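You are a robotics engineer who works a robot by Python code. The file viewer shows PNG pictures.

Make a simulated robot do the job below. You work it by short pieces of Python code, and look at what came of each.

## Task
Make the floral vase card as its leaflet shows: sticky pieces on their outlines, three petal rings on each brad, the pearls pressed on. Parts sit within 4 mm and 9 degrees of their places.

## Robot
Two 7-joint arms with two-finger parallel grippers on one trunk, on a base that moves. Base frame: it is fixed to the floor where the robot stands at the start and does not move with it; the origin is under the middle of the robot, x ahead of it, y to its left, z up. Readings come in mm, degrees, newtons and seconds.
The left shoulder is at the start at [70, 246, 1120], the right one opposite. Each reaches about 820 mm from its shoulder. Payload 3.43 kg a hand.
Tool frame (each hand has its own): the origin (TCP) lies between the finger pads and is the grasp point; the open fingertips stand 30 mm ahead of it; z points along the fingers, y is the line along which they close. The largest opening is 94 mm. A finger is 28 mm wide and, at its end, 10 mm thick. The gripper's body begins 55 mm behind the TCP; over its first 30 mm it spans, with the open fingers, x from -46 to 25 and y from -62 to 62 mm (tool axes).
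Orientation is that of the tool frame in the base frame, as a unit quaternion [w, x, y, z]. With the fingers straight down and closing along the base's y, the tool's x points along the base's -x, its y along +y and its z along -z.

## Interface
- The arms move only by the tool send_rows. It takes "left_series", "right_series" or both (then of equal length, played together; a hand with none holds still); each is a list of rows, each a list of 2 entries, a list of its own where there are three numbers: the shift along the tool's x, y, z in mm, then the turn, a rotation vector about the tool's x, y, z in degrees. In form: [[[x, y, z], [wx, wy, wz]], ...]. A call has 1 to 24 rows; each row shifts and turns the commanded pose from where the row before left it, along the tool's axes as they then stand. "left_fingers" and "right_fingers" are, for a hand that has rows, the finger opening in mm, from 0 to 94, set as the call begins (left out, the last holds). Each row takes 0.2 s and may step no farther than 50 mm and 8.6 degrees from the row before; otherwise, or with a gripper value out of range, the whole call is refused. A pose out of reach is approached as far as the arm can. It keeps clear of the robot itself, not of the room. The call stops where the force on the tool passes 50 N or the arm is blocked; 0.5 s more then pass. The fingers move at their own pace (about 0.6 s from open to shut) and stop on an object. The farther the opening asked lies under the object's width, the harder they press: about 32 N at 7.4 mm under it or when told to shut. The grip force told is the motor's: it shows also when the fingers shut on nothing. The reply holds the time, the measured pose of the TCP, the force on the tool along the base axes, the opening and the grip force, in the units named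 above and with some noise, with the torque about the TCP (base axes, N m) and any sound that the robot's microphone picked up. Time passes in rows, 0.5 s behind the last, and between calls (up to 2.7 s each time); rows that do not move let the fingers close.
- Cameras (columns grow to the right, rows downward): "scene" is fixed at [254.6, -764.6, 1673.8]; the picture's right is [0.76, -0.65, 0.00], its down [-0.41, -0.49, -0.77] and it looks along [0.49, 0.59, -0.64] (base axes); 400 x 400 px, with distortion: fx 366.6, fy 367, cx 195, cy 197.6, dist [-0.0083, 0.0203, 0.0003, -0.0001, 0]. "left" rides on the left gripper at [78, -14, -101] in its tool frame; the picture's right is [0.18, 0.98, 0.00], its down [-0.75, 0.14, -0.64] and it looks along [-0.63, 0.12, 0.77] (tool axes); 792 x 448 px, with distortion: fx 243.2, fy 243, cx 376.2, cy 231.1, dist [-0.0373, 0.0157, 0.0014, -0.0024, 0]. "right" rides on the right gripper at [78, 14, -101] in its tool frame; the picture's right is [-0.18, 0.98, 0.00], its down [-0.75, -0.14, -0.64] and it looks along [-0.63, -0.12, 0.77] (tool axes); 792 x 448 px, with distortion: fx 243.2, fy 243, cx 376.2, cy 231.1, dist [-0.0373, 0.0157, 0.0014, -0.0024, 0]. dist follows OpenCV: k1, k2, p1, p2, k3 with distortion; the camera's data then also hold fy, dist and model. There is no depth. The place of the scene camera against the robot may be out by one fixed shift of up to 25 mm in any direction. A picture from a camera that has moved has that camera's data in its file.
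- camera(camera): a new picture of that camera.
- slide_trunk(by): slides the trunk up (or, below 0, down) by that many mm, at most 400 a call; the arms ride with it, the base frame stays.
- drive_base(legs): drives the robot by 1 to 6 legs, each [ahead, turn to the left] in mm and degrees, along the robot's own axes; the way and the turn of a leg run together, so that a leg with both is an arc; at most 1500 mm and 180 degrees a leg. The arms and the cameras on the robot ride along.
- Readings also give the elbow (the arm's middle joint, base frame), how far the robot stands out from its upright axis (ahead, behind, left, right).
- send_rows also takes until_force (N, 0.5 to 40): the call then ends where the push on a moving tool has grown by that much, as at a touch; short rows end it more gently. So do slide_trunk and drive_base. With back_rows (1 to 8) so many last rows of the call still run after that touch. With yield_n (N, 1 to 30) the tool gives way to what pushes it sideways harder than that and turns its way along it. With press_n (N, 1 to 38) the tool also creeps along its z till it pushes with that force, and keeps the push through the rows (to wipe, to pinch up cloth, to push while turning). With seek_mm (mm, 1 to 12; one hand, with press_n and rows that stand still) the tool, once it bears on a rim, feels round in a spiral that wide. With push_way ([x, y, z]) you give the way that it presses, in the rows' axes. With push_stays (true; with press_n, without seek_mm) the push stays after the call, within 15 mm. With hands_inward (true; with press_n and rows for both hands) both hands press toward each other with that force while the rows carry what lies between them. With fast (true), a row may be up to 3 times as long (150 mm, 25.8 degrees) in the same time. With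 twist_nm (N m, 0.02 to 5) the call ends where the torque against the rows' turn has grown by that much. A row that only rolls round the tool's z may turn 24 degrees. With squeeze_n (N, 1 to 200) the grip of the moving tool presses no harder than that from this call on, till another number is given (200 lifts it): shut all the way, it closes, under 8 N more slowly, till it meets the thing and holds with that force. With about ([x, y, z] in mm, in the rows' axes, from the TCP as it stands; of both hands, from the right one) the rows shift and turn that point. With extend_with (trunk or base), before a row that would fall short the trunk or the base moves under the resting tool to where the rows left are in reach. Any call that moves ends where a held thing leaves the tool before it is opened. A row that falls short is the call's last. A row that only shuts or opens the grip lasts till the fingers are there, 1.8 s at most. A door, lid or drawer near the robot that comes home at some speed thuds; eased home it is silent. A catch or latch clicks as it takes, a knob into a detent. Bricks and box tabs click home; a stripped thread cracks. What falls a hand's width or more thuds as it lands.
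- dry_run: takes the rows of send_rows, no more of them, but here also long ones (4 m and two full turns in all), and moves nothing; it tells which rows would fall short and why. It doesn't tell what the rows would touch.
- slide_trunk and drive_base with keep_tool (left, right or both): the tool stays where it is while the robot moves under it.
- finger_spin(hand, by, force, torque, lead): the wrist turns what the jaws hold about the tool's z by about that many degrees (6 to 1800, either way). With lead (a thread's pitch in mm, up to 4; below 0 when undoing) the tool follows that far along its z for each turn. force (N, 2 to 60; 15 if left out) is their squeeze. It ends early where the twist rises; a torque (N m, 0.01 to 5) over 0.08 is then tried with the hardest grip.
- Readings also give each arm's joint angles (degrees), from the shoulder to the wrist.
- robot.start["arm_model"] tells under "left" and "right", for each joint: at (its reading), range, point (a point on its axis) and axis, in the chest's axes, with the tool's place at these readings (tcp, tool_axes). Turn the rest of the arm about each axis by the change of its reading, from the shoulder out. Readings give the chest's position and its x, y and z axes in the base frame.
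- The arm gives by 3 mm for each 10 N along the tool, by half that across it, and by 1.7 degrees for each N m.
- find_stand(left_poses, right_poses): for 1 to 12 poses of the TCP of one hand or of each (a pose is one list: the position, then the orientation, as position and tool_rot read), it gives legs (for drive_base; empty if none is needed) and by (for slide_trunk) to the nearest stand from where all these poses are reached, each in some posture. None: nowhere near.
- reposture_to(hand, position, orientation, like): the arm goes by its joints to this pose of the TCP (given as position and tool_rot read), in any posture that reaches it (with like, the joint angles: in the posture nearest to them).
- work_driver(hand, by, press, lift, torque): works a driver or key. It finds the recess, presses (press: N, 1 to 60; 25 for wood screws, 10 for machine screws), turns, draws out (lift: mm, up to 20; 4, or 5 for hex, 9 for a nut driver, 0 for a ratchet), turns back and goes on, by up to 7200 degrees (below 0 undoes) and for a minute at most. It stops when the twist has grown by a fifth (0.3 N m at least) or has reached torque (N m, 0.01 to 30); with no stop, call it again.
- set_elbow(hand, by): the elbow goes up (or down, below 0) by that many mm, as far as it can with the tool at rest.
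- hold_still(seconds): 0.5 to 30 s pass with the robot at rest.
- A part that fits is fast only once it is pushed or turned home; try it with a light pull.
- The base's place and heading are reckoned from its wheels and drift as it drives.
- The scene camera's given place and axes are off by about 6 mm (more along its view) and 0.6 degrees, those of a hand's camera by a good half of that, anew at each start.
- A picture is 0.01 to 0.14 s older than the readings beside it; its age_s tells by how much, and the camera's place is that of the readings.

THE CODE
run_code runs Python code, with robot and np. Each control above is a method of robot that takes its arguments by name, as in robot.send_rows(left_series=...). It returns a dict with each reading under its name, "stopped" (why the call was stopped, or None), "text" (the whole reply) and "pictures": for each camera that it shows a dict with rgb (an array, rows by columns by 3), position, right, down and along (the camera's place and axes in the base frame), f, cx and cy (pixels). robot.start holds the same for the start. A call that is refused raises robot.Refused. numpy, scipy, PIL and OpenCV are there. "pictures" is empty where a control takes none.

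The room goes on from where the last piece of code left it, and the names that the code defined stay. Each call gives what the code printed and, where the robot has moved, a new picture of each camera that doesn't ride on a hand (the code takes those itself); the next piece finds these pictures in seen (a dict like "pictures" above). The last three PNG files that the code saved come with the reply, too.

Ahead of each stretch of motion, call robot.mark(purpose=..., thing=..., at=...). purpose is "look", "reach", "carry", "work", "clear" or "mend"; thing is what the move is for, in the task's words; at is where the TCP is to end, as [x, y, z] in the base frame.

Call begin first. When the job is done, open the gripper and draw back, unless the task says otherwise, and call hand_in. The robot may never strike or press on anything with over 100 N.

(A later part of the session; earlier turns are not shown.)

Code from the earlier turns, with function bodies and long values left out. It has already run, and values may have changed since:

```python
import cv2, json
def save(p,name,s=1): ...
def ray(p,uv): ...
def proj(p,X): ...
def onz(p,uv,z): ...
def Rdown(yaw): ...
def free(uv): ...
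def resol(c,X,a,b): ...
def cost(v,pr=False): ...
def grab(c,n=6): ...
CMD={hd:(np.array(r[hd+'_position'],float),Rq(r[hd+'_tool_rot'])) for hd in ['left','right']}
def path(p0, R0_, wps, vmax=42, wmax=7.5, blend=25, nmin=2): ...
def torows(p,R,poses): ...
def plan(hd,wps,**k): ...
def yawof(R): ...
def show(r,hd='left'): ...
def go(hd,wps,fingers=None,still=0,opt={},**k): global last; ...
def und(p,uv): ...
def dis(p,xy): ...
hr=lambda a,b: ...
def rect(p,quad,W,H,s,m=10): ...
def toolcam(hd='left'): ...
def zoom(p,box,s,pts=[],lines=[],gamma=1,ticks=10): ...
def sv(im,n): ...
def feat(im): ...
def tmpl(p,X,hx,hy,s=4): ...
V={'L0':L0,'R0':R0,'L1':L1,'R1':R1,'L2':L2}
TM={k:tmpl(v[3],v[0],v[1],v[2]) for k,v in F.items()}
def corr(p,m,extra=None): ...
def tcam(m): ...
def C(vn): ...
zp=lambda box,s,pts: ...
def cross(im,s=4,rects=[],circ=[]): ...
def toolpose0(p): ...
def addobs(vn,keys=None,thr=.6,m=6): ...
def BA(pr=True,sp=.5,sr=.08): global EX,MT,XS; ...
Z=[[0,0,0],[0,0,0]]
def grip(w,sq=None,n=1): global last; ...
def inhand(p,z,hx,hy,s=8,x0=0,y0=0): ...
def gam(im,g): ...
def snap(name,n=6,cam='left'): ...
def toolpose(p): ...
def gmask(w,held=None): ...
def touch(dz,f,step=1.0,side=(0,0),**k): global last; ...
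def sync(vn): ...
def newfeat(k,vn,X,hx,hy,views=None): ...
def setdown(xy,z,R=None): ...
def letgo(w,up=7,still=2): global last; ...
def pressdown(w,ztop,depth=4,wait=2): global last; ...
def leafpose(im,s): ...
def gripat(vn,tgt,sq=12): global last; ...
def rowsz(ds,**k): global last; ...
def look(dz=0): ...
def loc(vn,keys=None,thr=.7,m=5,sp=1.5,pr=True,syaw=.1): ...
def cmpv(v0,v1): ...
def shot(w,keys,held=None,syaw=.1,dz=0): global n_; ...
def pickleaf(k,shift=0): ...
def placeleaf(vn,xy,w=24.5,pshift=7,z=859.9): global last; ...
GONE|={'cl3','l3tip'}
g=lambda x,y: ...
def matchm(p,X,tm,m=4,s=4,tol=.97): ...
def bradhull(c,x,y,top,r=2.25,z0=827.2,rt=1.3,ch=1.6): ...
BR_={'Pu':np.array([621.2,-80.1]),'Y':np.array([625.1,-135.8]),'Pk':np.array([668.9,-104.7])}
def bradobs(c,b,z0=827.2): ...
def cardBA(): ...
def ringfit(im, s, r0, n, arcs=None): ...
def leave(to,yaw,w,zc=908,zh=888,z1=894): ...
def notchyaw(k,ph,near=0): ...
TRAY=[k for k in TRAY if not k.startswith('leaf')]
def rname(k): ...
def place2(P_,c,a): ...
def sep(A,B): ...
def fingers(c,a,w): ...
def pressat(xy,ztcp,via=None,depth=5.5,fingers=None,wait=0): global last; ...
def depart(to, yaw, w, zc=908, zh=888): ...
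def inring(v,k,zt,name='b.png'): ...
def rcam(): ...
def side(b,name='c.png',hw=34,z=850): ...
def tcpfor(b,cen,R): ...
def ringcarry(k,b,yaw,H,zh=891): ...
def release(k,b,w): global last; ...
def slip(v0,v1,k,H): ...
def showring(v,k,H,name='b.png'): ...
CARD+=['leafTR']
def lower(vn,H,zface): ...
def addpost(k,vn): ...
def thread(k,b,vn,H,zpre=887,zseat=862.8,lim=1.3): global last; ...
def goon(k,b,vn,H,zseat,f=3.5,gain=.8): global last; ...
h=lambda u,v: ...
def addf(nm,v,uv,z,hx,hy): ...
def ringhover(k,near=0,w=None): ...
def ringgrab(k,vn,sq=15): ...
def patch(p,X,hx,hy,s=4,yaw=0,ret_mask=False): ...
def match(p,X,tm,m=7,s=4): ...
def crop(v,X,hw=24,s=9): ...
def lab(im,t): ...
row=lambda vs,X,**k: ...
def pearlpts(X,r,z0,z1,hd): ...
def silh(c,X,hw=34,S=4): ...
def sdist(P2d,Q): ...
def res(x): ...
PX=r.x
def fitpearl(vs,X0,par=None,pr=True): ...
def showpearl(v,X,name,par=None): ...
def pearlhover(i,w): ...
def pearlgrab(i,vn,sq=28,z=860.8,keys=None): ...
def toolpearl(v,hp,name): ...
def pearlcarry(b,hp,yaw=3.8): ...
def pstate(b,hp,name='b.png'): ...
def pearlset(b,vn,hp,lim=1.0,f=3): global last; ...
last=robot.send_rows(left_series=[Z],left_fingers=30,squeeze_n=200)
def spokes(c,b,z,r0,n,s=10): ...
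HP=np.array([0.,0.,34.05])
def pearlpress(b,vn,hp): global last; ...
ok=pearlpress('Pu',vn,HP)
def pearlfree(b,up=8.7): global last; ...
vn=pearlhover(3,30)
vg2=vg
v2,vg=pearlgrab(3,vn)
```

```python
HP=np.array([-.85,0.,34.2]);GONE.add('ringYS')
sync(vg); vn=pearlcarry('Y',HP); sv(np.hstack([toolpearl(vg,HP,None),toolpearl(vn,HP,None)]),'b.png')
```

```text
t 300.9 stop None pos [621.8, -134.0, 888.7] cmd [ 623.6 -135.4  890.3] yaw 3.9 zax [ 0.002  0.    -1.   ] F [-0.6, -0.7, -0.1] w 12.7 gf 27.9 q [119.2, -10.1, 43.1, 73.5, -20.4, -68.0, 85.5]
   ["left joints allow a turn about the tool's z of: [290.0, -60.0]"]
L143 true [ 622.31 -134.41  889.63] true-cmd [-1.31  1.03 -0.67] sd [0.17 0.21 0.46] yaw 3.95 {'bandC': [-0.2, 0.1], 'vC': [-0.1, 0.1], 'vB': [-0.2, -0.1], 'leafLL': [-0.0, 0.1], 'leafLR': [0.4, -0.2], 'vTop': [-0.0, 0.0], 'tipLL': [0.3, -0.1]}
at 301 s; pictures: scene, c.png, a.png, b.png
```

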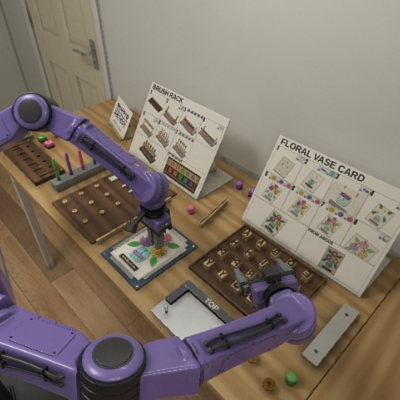

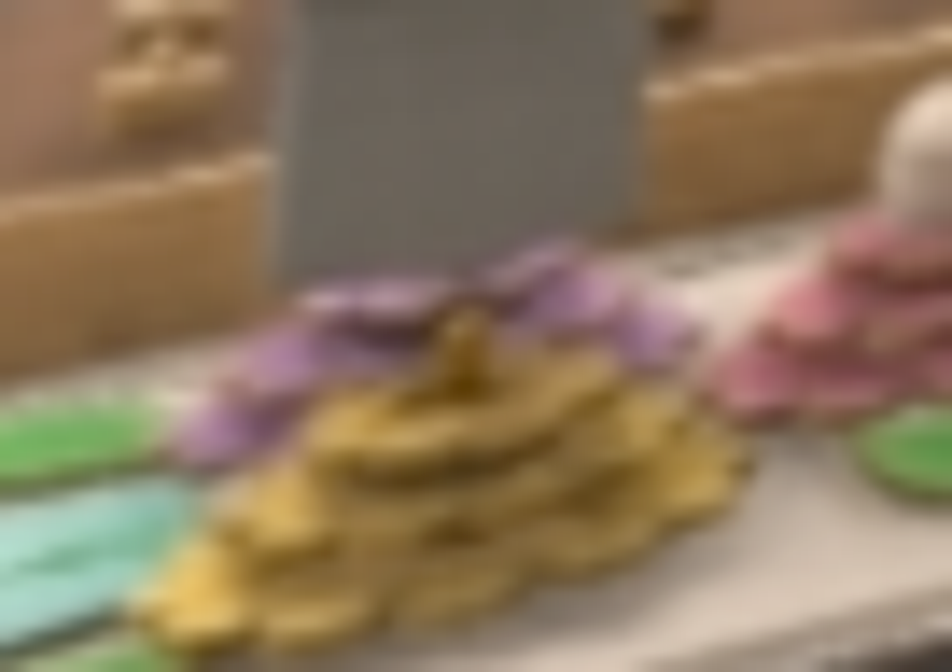

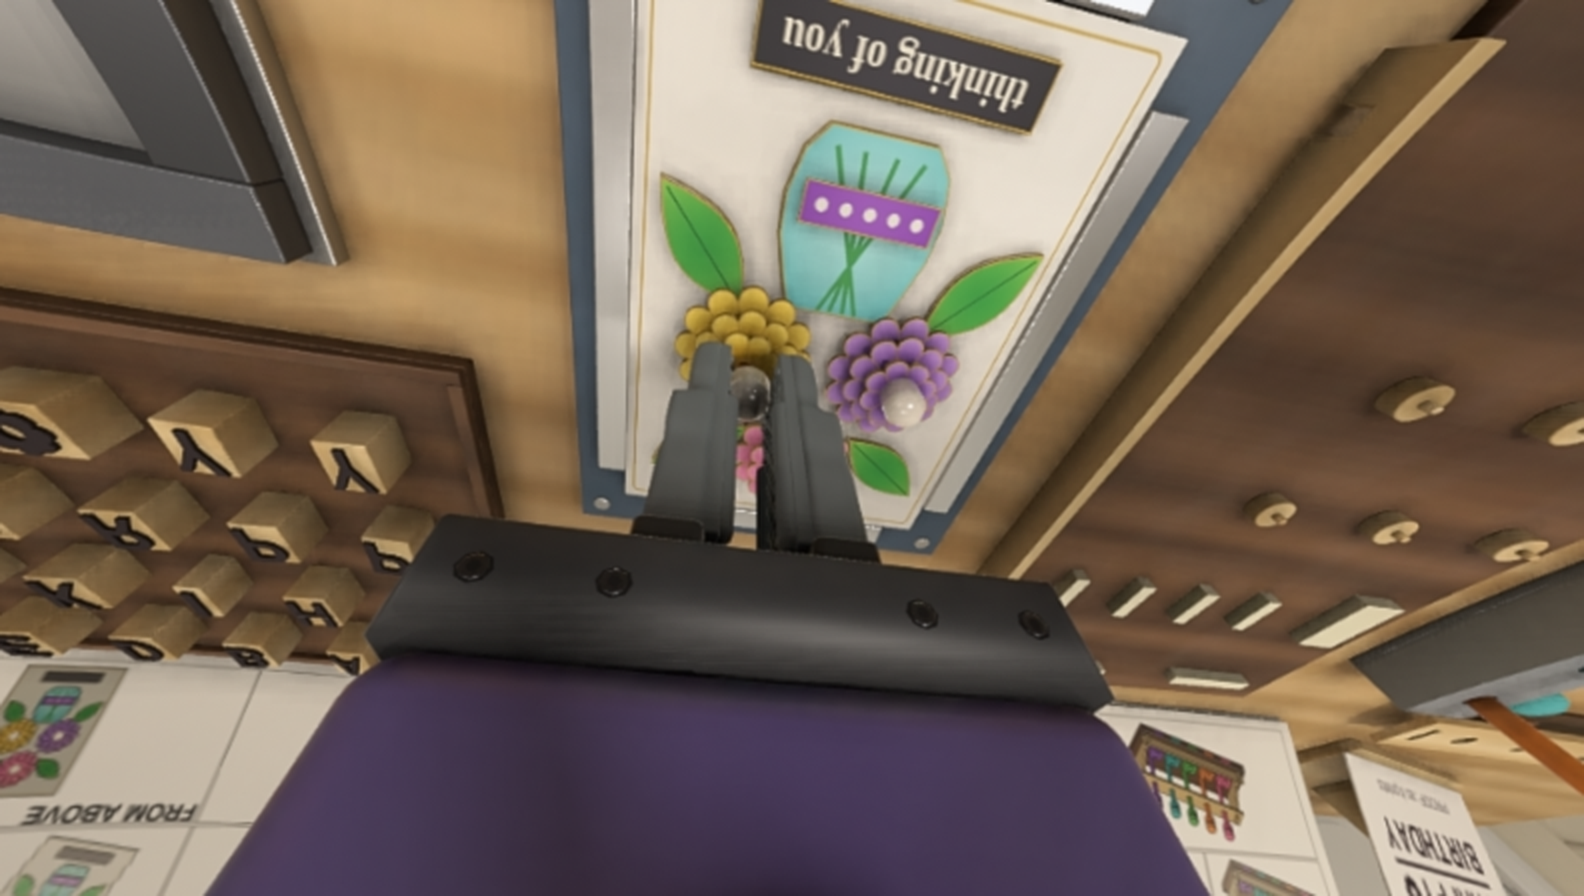

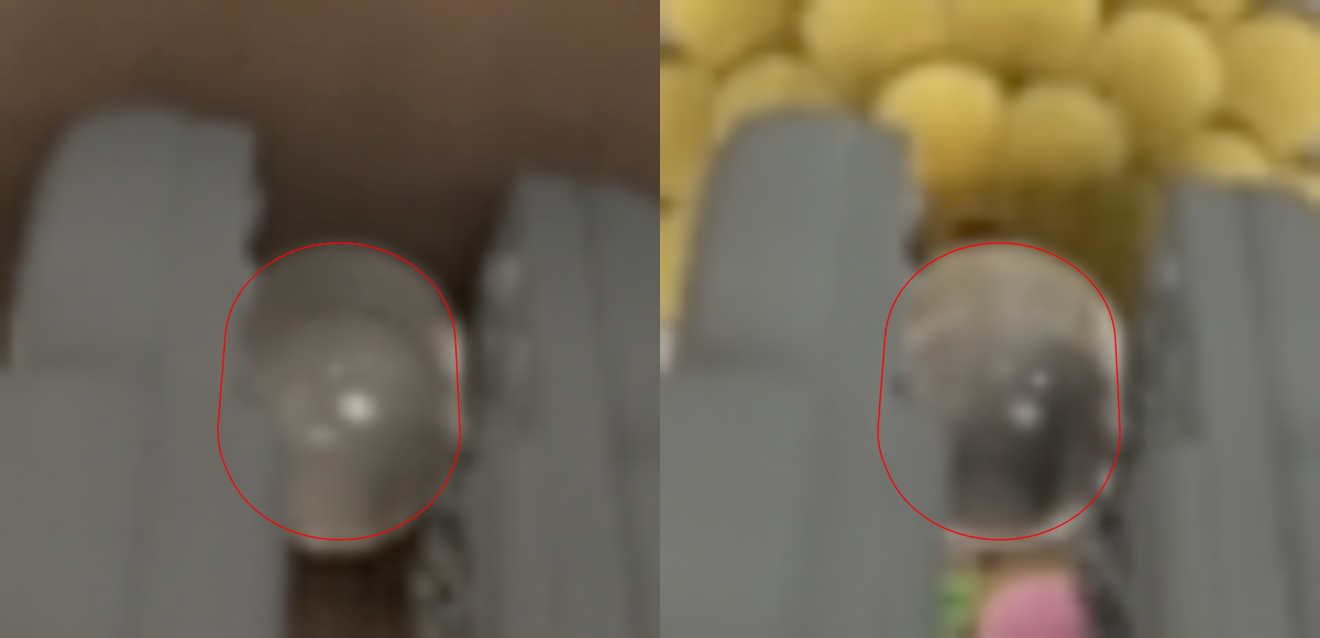

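```python
HP=np.array([-.92,0.,34.2]);vn=pearlset('Y',vn,HP)
```

```text
miss [ 1.21 -1.07]
t 301.6 stop None pos [624.6, -134.9, 887.2] cmd [ 623.5 -135.5  886.9] yaw 3.9 zax [ 0.002  0.    -1.   ] F [-0.5, 0.7, 0.5] w 12.7 gf 27.6 q [118.7, -10.5, 42.9, 72.8, -20.4, -68.0, 85.3]
   ["left joints allow a turn about the tool's z of: [290.0, -60.0]"]
L144 true [ 623.69 -135.35  886.81] true-cmd [ 0.17  0.13 -0.09] sd [0.17 0.22 0.49] yaw 4.06 {'bandC': [-0.3, 0.0], 'vC': [-0.2, 0.0], 'vB': [-0.1, -0.3], 'leafLL': [-0.1, 0.1], 'leafLR': [0.6, 0.0], 'vTop': [-0.2, 0.0], 'tipLL': [0.4, 0.0]}
miss [-0.17 -0.13]
t 303.6 stop None pos [623.5, -136.2, 877.1] cmd [ 623.6 -135.5  876. ] yaw 3.9 zax [ 0.002  0.    -1.   ] F [-0.9, 0.7, 1.3] w 12.7 gf 27.9 q [117.6, -11.0, 42.3, 72.3, -20.9, -67.0, 85.0]
   ["left joints allow a turn about the tool's z of: [290.0, -60.0]"]
L145 true [ 623.62 -135.8   876.96] true-cmd [ 0.06 -0.35  0.96] sd [0.16 0.19 0.45] yaw 3.86 {'bandC': [-0.2, -0.0], 'vC': [-0.1, 0.1], 'vB': [-0.1, -0.3], 'leafLL': [-0.3, 0.2], 'leafLR': [0.4, -0.0], 'vTop': [0.0, 0.1], 'tipLL': [0.6, -0.0]}
pearl-brad [ 0.12 -0.33] base z 842.76
at 304 s; pictures: scene, b.png, c.png
```

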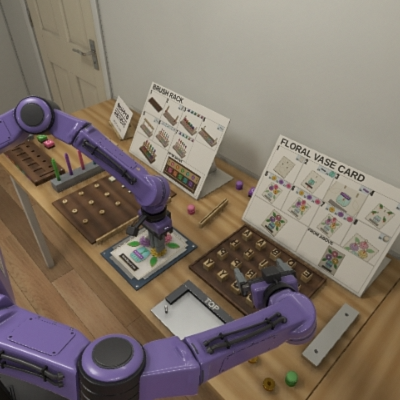

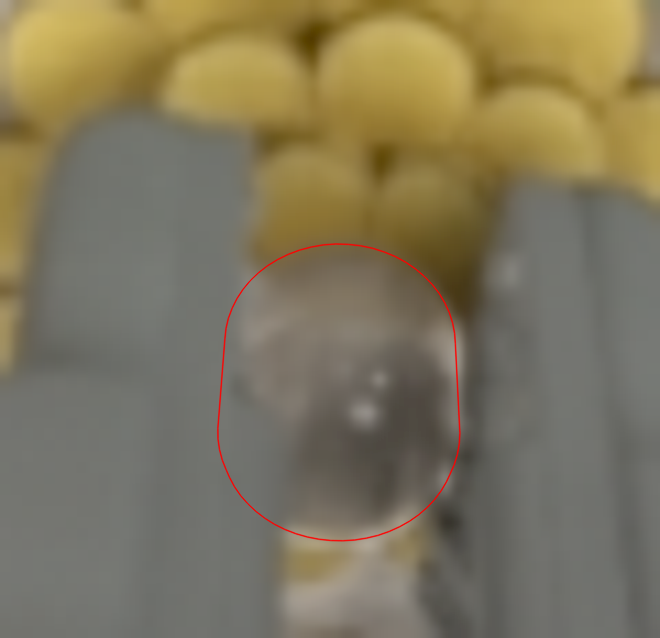

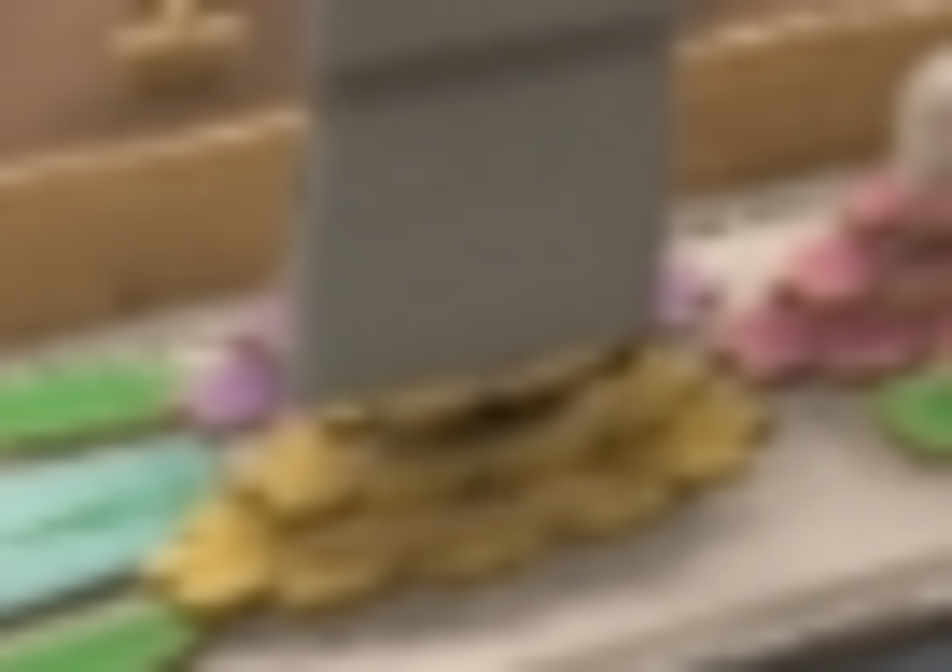

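```python
ok=pearlpress('Y',vn,HP);print(ok,last['left_mean force']);vn=pstate('Y',HP)
```

```text
t 305.0 stop None pos [623.4, -136.3, 876.7] cmd [ 623.6 -135.8  877. ] yaw 3.9 zax [ 0.006 -0.002 -1.   ] F [-0.3, 1.6, 17.6] w 12.7 gf 27.9 q [117.5, -11.2, 42.0, 72.1, -21.0, -66.6, 84.8]
   ["left joints allow a turn about the tool's z of: [290.0, -60.0]", 'heard: snap']
True [-0.55, 1.49, 13.54]
L146 true [ 623.6  -135.82  876.55] true-cmd [-0.02 -0.02 -0.15] sd [0.16 0.2  0.46] yaw 3.88 {'bandC': [-0.2, -0.0], 'vC': [-0.1, 0.1], 'vB': [-0.2, -0.3], 'leafLL': [-0.3, 0.2], 'leafLR': [0.5, -0.0], 'vTop': [0.0, 0.1], 'tipLL': [0.6, -0.0]}
pearl-brad [ 0.2 -0.4] base z 842.35
at 305 s; pictures: scene, b.png, c.png
```

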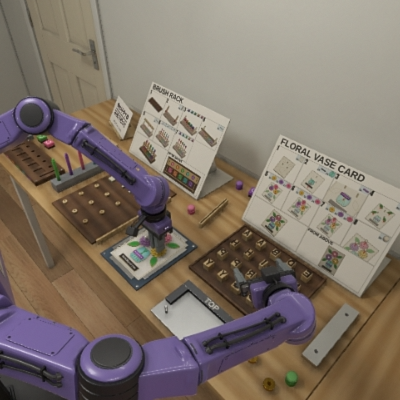

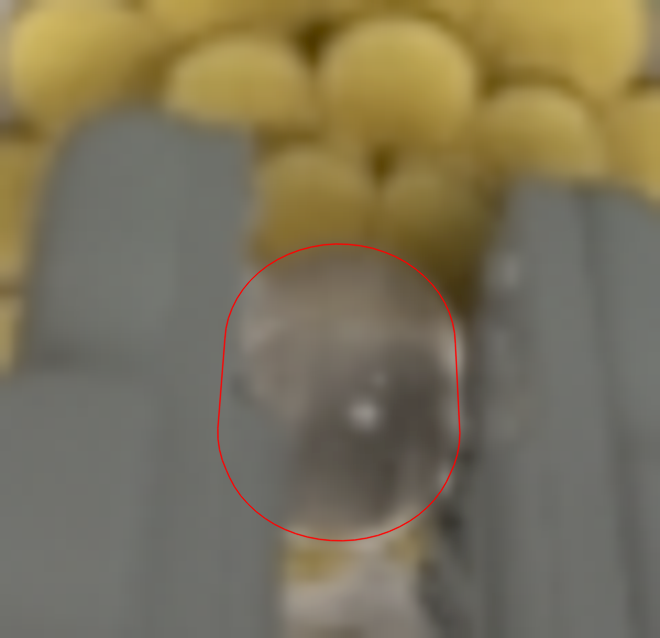

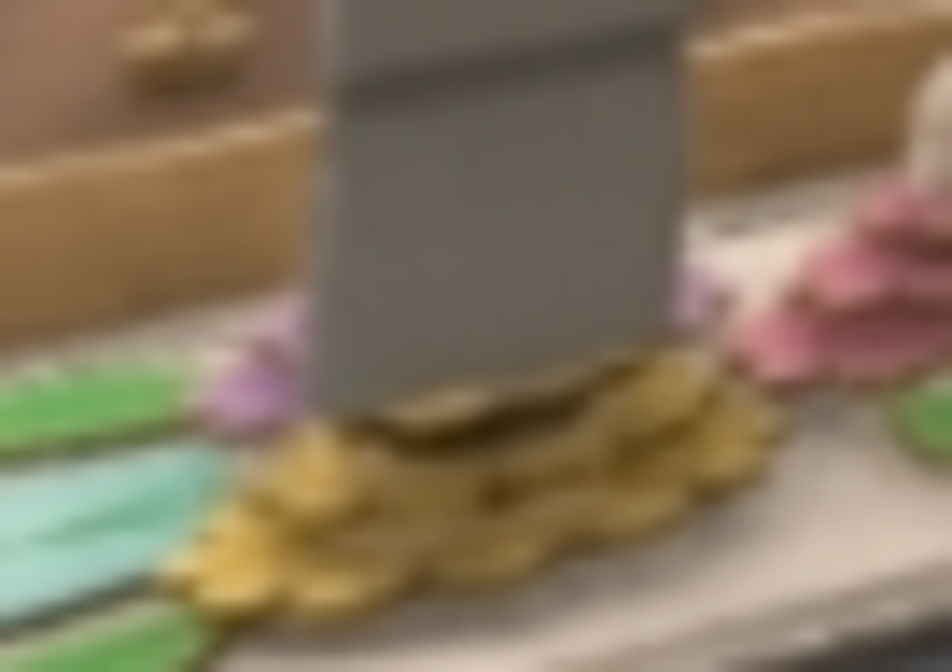

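```python
vn=pearlfree('Y',8.6)
p0=CMD['left'][0]
robot.mark(purpose='clear',thing='the finished card',at=[575.,-100.,990.])
go('left',[(np.r_[p0[:2],905],None),(np.array([575,-100,990.]),Rdown(3.8))],fingers=None,blend=24)
vn=shot(30,CARD,syaw=.5);save(V[vn],'a.png',2)
sv(patch(C(vn),np.array([610,-108,829.]),112,80,5,3.8),'b.png')
```

```text
t 305.7 stop None pos [623.4, -136.2, 877.1] cmd [ 623.6 -135.8  885.3] yaw 3.9 zax [ 0.004  0.    -1.   ] F [-1.3, 1.1, 2.2] w 12.7 gf 27.9 q [117.8, -11.2, 42.0, 72.3, -20.7, -66.8, 84.8]
   ["left joints allow a turn about the tool's z of: [290.0, -60.0]"]
t 306.2 stop None pos [624.1, -136.5, 876.8] cmd [ 623.6 -135.8  877.1] yaw 3.9 zax [ 0.002  0.002 -1.   ] F [0.2, 0.5, -0.6] w 29.9 gf 0.1 q [117.9, -11.3, 42.0, 72.4, -20.6, -66.8, 84.9]
   ["left joints allow a turn about the tool's z of: [290.0, -60.0]"]
L147 true [ 622.82 -137.01  876.97] true-cmd [-0.8  -1.21 -0.13] sd [0.16 0.19 0.4 ] yaw 3.82 {'bandC': [-0.3, 0.2], 'vC': [-0.1, 0.1], 'vB': [-0.2, -0.0], 'leafLL': [-0.0, 0.1], 'leafLR': [0.3, -0.3], 'vTop': [0.0, 0.0], 'tipLL': [0.4, -0.0]}
t 307.7 stop None pos [575.4, -98.6, 990.4] cmd [ 575. -100.  990.] yaw 3.8 zax [ 0.006  0.    -1.   ] F [-0.2, 0.0, 0.0] w 29.9 gf 0.1 q [137.2, -0.7, 47.8, 91.2, -14.7, -72.2, 89.2]
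   ["left joints allow a turn about the tool's z of: [330.0, -80.0]"]
L148 true [576.21 -99.18 990.02] true-cmd [1.21 0.82 0.02] sd [0.31 0.3  0.53] yaw 3.84 {'kBL': [-0.1, 0.1], 'kBR': [0.1, 0.1], 'banC': [-0.0, 0.0], 'bandC': [-0.1, 0.1], 'vC': [-0.0, 0.1], 'vB': [-0.0, -0.1], 'leafLL': [0.3, -0.1], 'leafLR': [-0.2, -0.2], 'vTop': [0.0, 0.0], 'tipLL': [0.0, -0.1]}
at 308 s; pictures: scene, d.png, a.png, b.png
```

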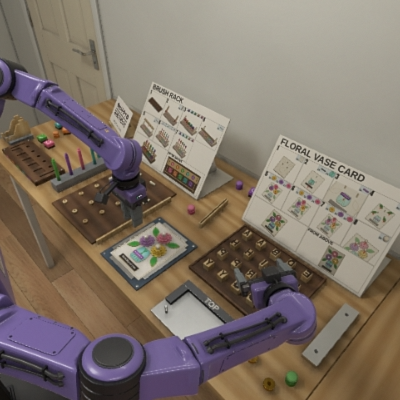

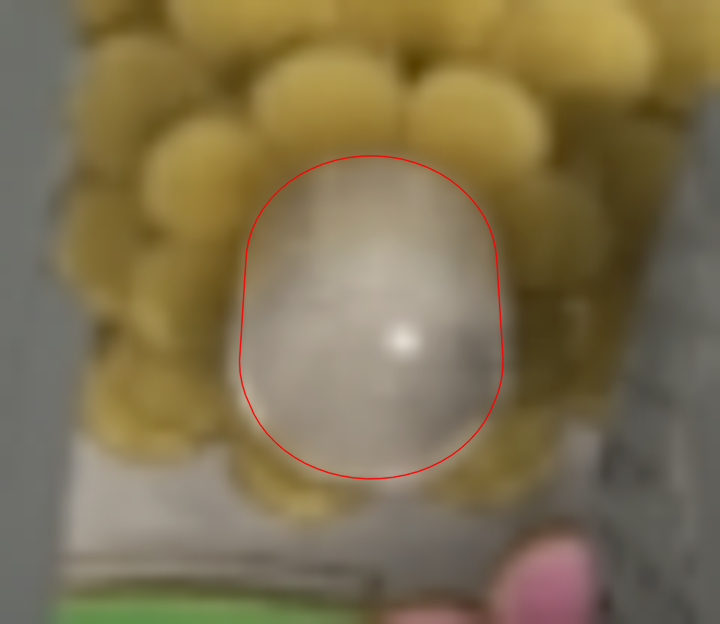

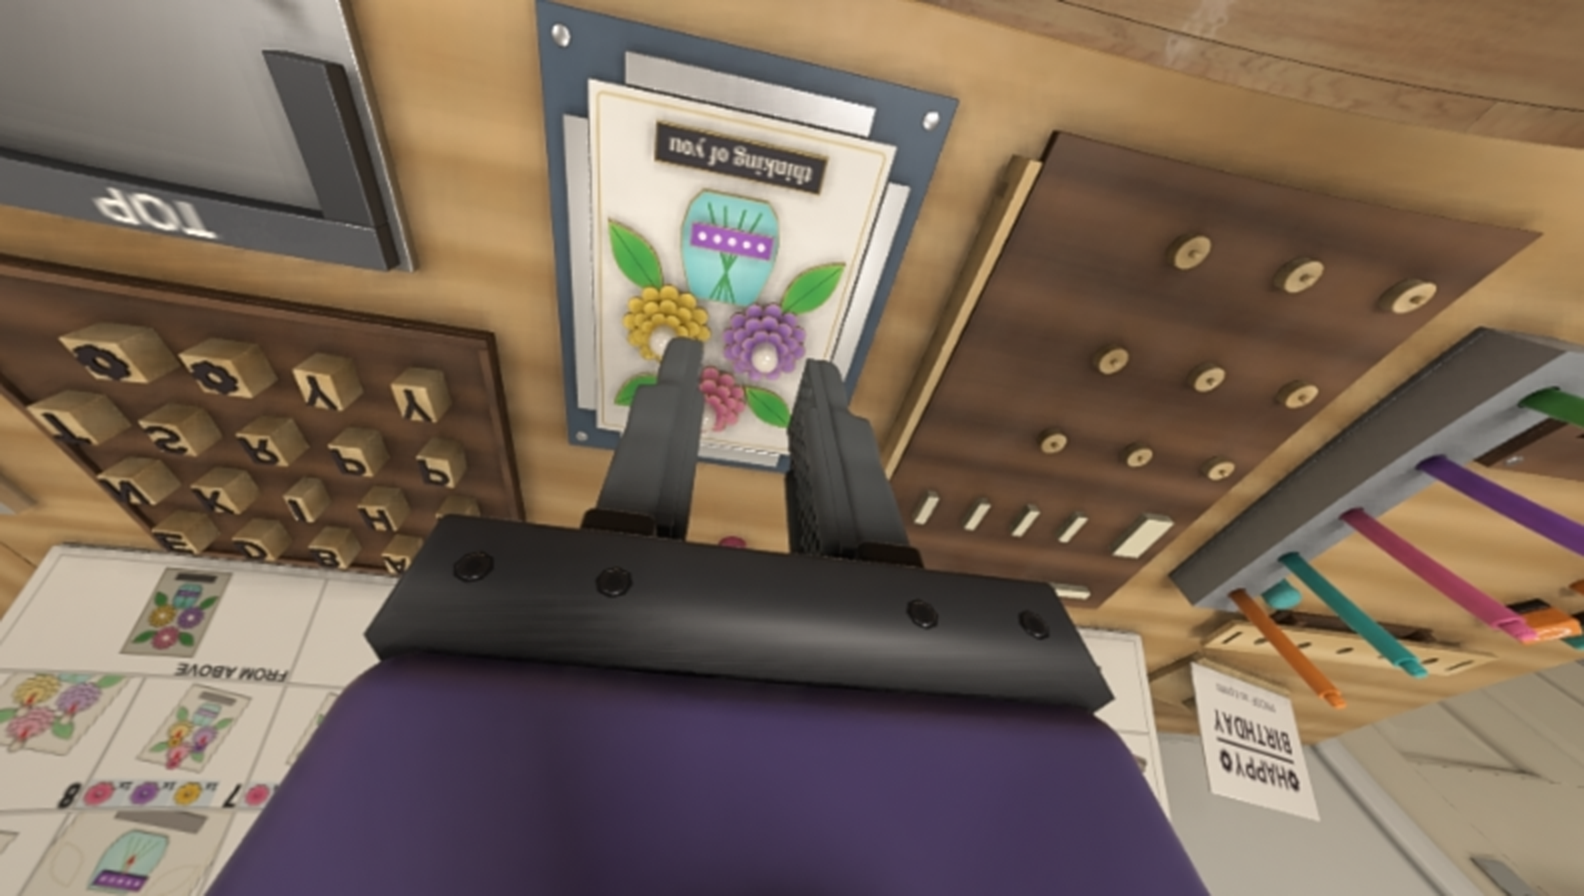

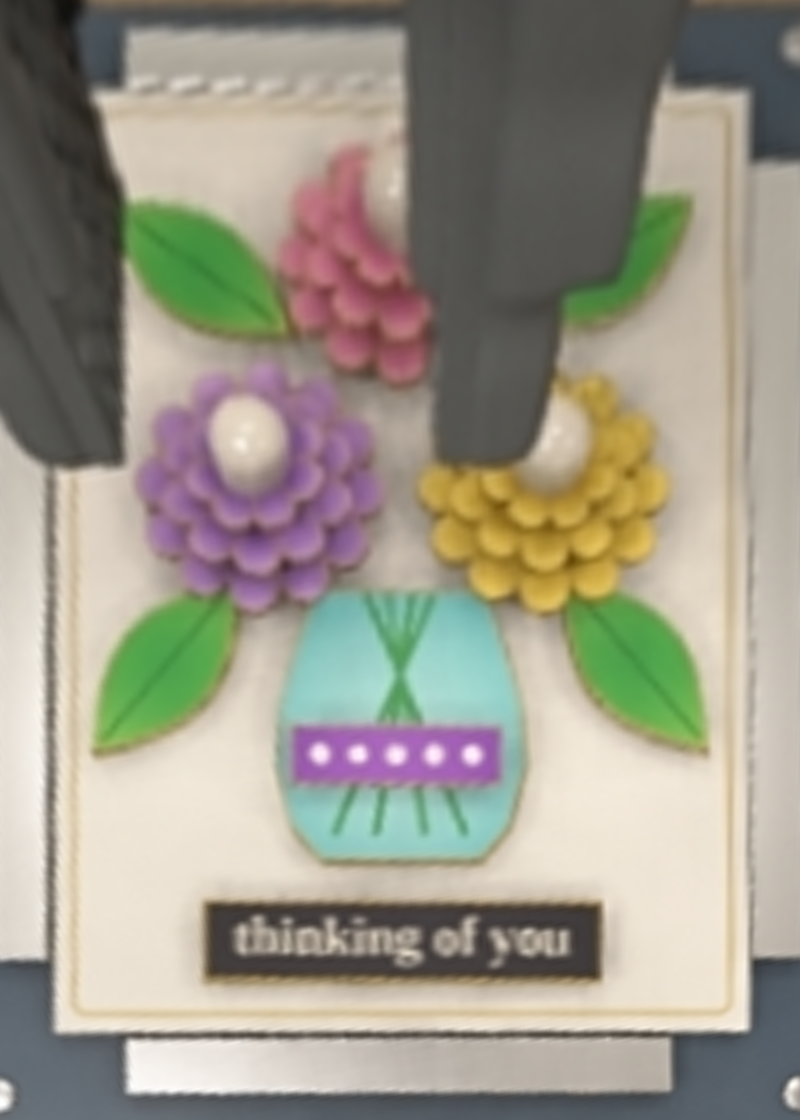

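```python
grip(94,200)
vn=shot(94,CARD,syaw=.5);c=C(vn)
mine=patch(c,np.array([610.3,-107.8,829.]),100,75,5,3.8)
q=rcam();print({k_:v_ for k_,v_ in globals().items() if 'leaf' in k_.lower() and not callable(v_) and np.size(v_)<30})
# leaflet's "from above" panel in the right camera
src=np.array([h(278,277),h(107,272),h(33,67),h(250,124)],np.float32)
und=lambda uv:(lambda d:np.stack([d@q['right']/(d@q['along']),d@q['down']/(d@q['along'])],-1))(ray(q,uv))
Hm=cv2.getPerspectiveTransform(np.array([[25,30],[725,30],[725,970],[25,970]],np.float32),np.array([und(s) for s in src],np.float32))
gx,gy=np.meshgrid(np.arange(750),np.arange(1000));n3=np.stack([gx,gy,np.ones_like(gx)],-1)@Hm.T;n3=n3/n3[...,2:]
W=q['position']+300*(n3[...,:1]*q['right']+n3[...,1:2]*q['down']+q['along']);uv=proj(q,W).astype(np.float32)
lf=cv2.remap(q['rgb'],uv[...,0],uv[...,1],cv2.INTER_CUBIC)
sv(np.hstack([mine,lf]),'a.png')
u=proj(q,np.array([630,-108,842.])).astype(int);sv(zoom(q,(u[0]-85,max(0,u[1]-55),u[0]+115,u[1]+40),7,ticks=0,gamma=.85)[::-1,::-1],'b.png')
```

```text
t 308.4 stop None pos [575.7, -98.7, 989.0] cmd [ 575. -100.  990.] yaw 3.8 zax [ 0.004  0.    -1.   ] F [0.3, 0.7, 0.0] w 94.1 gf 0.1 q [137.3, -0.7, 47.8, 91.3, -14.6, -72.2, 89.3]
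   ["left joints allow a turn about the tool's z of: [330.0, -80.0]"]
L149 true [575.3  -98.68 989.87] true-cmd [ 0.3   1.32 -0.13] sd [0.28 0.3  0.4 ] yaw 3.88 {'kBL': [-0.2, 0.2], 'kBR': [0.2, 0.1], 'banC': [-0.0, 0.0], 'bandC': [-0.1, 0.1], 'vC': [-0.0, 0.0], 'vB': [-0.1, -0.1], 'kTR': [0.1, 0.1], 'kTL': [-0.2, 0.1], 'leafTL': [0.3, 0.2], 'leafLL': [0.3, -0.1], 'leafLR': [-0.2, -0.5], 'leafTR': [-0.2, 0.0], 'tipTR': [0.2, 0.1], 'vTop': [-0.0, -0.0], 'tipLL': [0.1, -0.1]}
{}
at 308 s; pictures: scene, a.png, b.png
```

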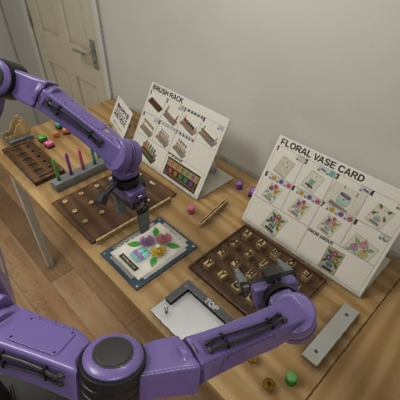

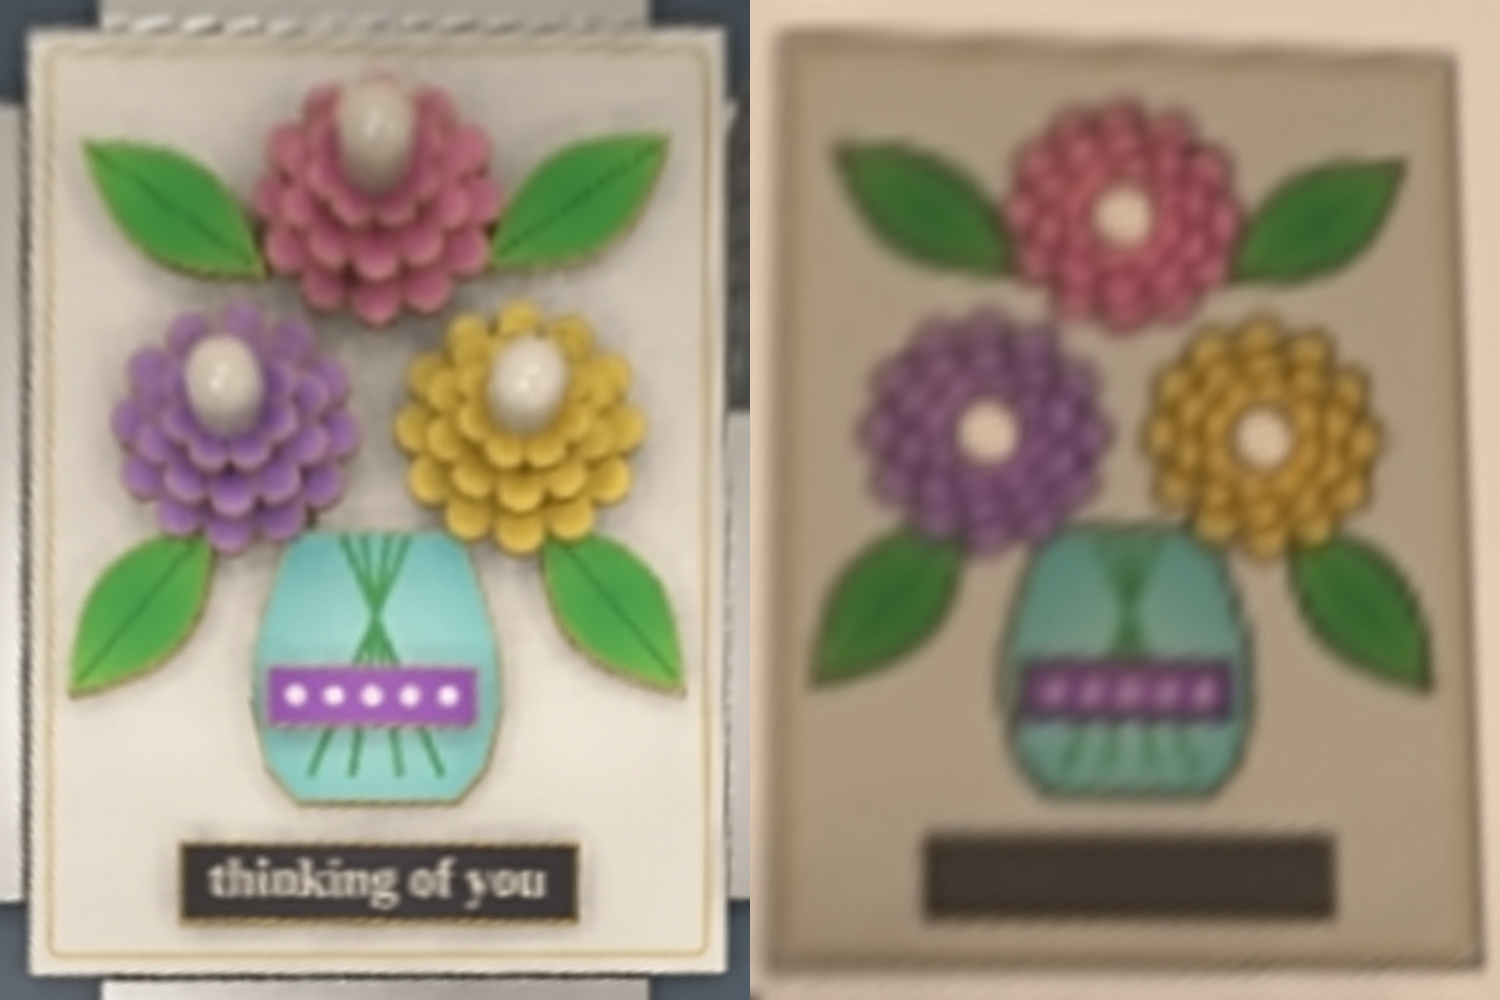

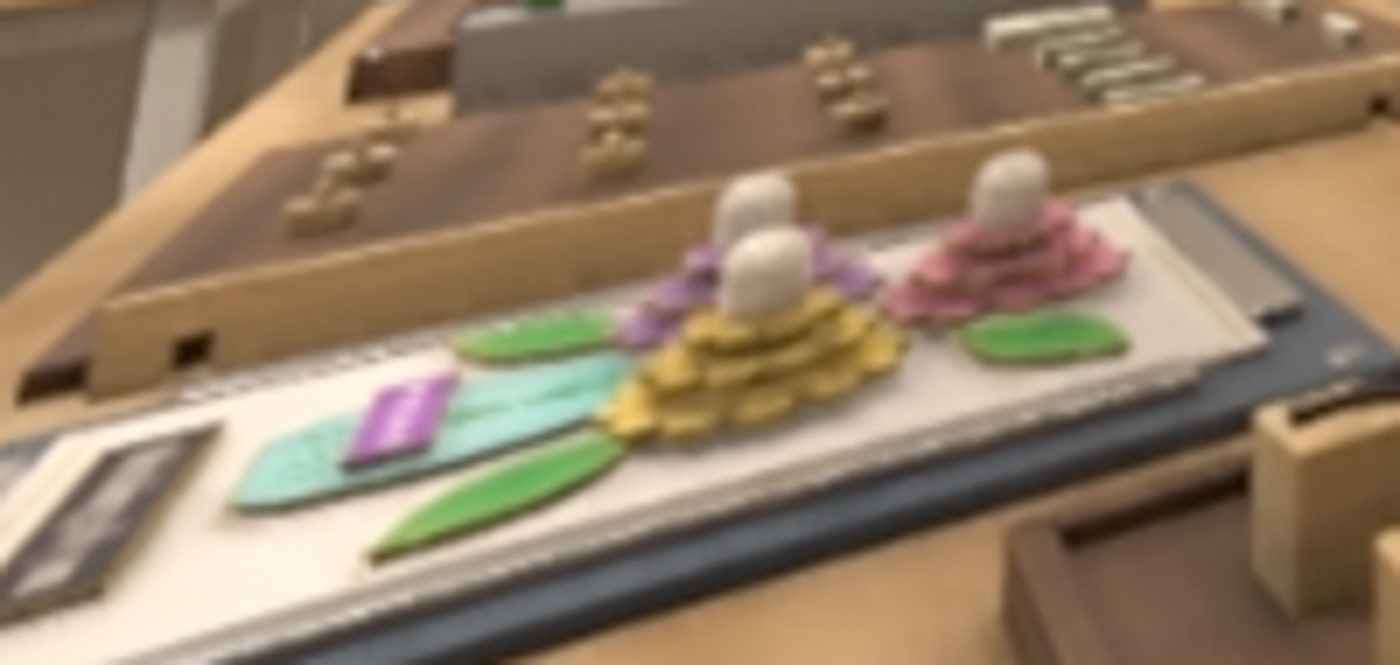

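Request:
hand_in()

```text
Handed in.
```

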